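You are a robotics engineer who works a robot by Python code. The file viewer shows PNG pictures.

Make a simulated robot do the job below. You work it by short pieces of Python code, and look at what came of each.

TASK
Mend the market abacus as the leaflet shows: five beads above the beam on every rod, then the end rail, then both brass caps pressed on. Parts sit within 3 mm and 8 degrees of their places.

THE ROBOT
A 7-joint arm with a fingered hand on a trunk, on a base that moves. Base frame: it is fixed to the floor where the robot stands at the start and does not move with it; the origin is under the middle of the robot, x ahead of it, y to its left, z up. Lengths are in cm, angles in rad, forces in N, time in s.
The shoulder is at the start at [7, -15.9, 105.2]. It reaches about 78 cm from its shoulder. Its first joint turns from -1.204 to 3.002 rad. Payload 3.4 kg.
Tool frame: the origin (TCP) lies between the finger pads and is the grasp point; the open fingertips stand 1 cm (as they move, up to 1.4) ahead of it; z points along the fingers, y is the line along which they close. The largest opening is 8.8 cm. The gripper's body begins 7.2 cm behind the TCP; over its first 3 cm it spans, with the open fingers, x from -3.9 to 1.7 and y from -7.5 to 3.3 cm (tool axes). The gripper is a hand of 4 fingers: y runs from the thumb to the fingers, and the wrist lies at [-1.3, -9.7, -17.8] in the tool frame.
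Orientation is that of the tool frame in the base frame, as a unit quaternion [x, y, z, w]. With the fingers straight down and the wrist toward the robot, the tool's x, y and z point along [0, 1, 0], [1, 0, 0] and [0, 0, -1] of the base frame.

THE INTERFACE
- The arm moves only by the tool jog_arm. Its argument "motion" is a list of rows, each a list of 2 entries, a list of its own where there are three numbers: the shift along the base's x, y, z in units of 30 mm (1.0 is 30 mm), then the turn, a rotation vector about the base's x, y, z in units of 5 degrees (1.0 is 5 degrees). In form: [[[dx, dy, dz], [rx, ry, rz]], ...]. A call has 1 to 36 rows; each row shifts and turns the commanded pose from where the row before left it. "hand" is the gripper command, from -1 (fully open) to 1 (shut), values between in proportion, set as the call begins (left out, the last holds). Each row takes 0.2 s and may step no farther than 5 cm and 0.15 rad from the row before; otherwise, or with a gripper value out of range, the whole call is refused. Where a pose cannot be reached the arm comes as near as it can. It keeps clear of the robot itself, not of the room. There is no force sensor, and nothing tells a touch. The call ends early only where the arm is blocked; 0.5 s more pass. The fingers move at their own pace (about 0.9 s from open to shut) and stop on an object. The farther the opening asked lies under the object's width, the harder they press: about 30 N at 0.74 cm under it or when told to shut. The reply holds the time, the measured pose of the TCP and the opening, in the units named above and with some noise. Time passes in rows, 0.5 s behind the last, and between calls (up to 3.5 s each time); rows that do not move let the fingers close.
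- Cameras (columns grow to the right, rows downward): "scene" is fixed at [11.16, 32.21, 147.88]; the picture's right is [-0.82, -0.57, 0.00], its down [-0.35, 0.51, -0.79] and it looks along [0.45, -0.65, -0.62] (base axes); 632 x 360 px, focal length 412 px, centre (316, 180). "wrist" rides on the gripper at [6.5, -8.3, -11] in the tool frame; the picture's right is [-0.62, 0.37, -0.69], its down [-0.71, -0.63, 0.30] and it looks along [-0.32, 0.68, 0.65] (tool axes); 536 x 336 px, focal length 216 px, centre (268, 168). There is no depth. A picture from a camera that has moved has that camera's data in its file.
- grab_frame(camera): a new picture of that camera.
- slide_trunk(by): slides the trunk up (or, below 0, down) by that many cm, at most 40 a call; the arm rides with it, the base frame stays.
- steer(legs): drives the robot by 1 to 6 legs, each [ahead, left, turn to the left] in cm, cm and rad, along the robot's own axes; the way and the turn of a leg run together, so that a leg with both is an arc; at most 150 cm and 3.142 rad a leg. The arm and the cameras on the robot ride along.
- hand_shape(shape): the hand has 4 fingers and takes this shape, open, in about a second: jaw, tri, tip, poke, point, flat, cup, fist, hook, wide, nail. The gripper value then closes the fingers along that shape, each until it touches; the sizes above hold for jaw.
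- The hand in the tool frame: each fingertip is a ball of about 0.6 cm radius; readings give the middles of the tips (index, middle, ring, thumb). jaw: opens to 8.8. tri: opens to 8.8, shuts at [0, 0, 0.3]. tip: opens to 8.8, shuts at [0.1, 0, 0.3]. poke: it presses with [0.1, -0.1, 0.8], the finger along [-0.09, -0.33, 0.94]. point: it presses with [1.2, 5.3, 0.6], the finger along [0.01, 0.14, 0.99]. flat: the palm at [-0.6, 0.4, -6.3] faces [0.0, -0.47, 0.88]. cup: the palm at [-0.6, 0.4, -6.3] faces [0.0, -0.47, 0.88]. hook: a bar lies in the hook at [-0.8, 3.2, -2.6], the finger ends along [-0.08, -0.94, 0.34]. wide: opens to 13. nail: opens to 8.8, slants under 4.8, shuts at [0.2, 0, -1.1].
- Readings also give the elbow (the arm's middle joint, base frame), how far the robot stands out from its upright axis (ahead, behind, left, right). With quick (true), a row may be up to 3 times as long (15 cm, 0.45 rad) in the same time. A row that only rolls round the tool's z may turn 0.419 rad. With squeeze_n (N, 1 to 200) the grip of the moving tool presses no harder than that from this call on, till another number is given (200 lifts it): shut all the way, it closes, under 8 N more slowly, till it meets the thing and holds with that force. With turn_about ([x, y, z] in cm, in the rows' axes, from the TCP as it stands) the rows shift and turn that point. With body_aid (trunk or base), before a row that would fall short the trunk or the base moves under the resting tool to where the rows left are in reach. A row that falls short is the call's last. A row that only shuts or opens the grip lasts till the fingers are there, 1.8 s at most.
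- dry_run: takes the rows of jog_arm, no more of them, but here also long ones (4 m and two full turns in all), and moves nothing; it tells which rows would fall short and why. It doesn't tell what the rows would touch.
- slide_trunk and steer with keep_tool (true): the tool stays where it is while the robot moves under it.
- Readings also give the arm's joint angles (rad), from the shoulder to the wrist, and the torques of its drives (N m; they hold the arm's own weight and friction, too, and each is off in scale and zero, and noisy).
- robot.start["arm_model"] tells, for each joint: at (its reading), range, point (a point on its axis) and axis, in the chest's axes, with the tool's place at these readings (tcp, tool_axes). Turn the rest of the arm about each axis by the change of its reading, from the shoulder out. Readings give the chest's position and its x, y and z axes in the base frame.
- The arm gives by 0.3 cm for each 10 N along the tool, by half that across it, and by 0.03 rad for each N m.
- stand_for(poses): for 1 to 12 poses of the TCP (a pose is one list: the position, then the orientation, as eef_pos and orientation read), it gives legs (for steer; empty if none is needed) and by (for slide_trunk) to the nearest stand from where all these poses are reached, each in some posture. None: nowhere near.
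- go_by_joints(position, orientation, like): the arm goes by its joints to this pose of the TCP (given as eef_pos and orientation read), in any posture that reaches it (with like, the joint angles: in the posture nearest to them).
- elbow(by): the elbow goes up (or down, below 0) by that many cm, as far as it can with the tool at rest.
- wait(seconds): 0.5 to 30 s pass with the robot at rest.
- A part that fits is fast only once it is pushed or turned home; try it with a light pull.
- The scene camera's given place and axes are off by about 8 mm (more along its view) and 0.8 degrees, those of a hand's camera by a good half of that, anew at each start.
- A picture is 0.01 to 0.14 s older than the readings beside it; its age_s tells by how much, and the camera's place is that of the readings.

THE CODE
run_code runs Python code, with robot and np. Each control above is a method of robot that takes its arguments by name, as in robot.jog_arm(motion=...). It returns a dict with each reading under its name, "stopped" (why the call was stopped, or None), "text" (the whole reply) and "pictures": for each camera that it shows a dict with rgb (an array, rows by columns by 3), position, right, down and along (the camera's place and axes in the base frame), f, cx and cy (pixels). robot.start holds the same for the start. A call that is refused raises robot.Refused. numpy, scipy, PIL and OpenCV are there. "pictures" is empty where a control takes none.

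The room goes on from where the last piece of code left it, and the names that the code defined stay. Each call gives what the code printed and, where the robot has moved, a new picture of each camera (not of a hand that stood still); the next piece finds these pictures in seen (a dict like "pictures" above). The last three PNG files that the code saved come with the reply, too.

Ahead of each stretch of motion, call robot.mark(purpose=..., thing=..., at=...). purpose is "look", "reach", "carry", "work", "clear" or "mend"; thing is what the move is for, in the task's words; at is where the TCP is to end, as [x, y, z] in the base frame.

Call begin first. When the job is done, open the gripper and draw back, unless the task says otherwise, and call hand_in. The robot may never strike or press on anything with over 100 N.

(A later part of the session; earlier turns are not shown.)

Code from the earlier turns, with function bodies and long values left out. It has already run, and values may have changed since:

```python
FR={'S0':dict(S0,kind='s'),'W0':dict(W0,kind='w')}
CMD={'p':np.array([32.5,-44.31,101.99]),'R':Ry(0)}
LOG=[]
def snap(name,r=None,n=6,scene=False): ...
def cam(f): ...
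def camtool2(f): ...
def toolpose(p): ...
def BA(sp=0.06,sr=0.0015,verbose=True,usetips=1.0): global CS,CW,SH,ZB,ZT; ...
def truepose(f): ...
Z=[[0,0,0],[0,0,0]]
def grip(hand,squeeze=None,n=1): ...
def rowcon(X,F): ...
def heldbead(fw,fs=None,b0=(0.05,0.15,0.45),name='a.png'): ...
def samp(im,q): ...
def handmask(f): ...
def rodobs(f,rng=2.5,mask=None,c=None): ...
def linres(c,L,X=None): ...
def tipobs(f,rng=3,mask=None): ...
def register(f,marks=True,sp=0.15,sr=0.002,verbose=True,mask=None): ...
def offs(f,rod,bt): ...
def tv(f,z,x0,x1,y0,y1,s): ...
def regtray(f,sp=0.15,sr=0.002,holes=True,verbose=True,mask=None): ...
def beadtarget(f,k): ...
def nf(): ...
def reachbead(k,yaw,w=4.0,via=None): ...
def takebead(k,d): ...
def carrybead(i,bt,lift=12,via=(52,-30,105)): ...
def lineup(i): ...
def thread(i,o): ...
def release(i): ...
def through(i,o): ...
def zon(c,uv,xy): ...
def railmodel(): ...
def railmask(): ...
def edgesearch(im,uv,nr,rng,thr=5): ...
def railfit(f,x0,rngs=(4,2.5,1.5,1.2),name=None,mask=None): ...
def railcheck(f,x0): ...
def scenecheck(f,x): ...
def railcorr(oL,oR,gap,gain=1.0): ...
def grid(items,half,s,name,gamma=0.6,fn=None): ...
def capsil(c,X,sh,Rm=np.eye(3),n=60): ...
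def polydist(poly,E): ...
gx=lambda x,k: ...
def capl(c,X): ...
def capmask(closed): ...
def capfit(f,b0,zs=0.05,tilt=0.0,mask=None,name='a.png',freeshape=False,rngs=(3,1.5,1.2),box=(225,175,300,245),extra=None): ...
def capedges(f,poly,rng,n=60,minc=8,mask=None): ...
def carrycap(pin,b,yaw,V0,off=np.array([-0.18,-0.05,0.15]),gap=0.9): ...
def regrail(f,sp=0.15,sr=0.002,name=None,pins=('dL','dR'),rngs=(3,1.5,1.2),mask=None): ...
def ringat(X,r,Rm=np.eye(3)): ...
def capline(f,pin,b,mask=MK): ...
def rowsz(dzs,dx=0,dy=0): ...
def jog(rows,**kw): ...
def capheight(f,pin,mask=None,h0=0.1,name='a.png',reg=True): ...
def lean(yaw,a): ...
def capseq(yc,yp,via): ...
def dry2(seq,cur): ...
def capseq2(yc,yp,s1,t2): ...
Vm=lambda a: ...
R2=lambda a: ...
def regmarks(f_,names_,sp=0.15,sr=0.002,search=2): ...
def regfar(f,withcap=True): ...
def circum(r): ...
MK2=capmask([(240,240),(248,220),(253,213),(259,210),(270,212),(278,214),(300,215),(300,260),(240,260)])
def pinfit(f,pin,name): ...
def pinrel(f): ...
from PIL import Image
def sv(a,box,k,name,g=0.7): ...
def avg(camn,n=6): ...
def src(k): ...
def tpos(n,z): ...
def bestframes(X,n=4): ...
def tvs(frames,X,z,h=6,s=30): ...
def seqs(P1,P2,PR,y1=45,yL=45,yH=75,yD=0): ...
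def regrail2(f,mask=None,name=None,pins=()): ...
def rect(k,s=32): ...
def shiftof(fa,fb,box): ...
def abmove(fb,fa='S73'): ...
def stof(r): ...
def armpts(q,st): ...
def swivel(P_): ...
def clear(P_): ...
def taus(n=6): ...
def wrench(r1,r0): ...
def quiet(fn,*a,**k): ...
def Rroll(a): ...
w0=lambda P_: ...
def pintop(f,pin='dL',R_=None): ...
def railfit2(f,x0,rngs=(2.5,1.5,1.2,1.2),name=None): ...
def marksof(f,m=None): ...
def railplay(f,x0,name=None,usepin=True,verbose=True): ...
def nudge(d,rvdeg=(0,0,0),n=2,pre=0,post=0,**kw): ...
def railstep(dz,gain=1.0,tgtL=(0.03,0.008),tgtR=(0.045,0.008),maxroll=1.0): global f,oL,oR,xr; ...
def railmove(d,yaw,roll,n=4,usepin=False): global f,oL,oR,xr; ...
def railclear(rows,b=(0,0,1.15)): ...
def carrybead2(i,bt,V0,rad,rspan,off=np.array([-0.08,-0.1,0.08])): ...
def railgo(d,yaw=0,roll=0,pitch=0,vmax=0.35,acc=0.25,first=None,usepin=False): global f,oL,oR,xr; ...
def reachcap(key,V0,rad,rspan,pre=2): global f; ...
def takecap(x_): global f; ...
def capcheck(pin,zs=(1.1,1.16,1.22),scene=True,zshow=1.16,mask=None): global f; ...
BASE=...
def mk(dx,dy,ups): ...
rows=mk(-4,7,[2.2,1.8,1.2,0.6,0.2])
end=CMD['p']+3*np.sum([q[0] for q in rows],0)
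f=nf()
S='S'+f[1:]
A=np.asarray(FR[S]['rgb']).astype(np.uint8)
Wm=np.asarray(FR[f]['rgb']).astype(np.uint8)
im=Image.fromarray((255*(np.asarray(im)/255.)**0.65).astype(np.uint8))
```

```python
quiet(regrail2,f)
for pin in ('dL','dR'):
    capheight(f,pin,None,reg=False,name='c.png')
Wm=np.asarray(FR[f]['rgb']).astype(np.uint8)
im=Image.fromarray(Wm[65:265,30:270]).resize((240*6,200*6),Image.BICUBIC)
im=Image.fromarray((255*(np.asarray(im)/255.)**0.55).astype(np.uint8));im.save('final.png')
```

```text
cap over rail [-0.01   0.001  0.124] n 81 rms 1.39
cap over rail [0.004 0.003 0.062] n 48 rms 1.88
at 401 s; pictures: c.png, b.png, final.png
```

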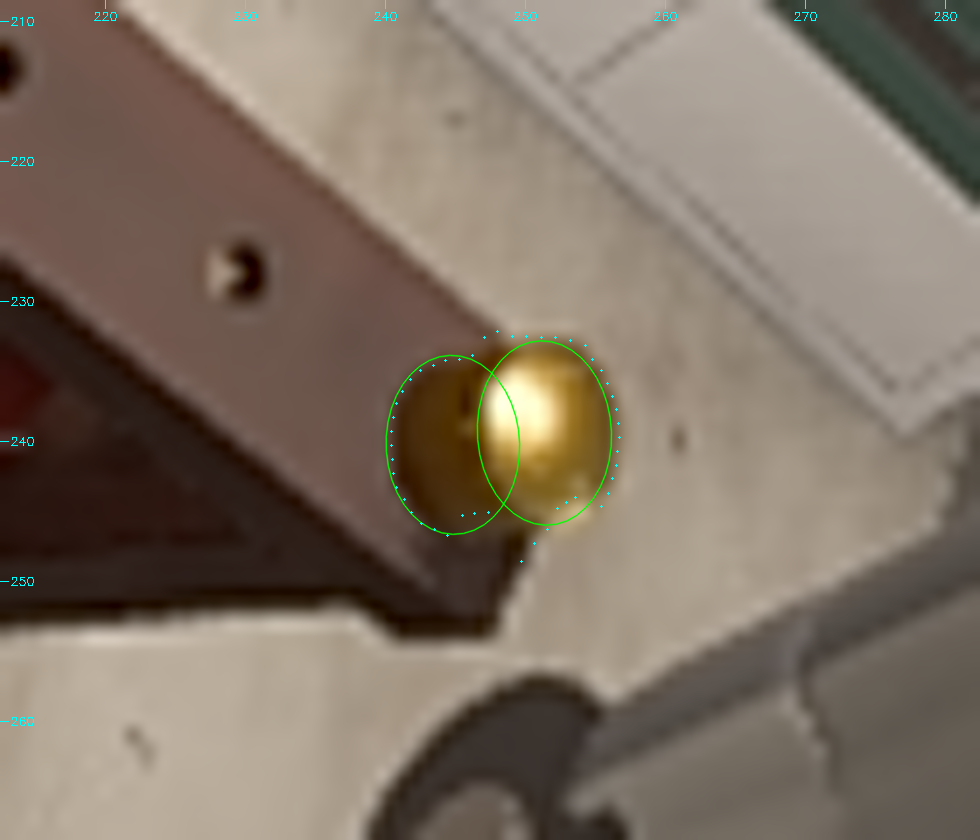

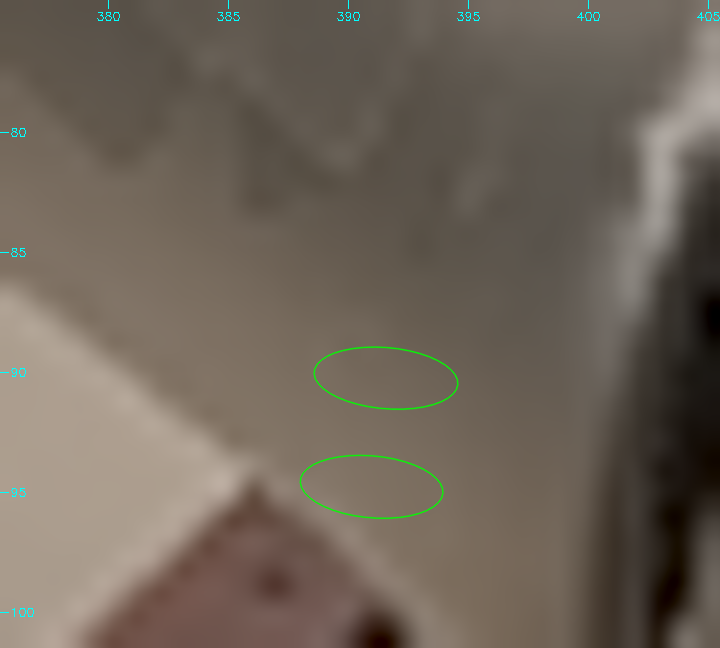

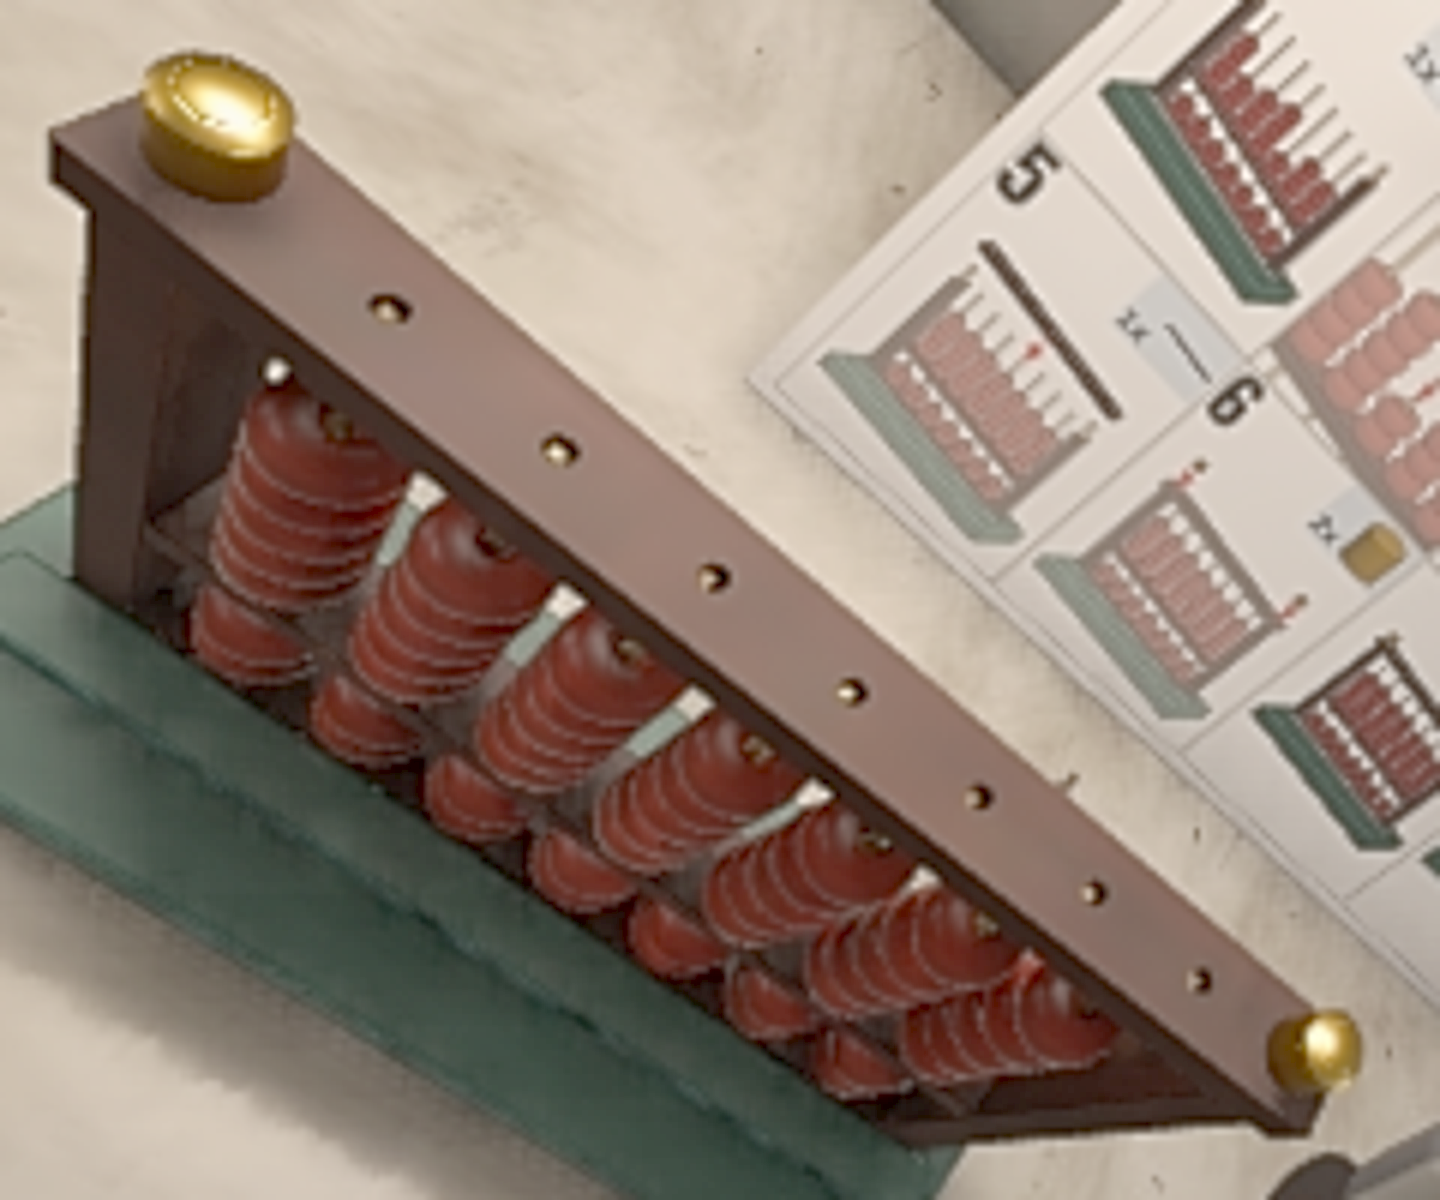

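View /workdir/runs/start0/final.png

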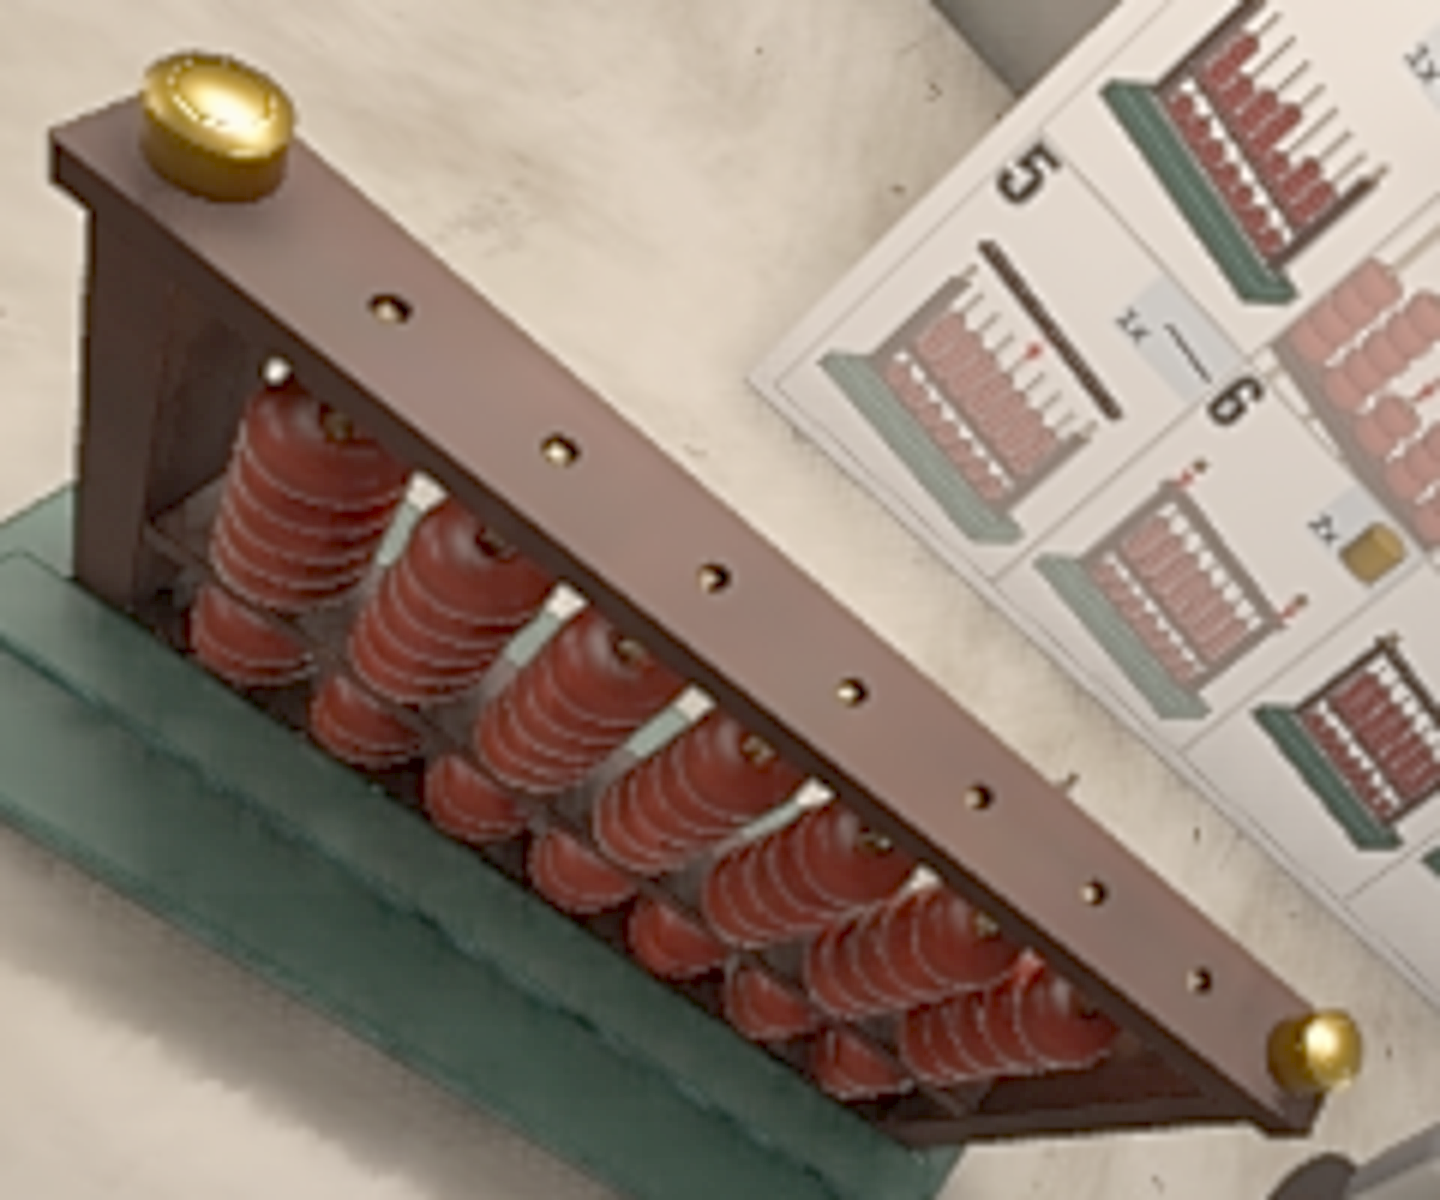

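Request:
hand_in()

```text
Handed in.
```

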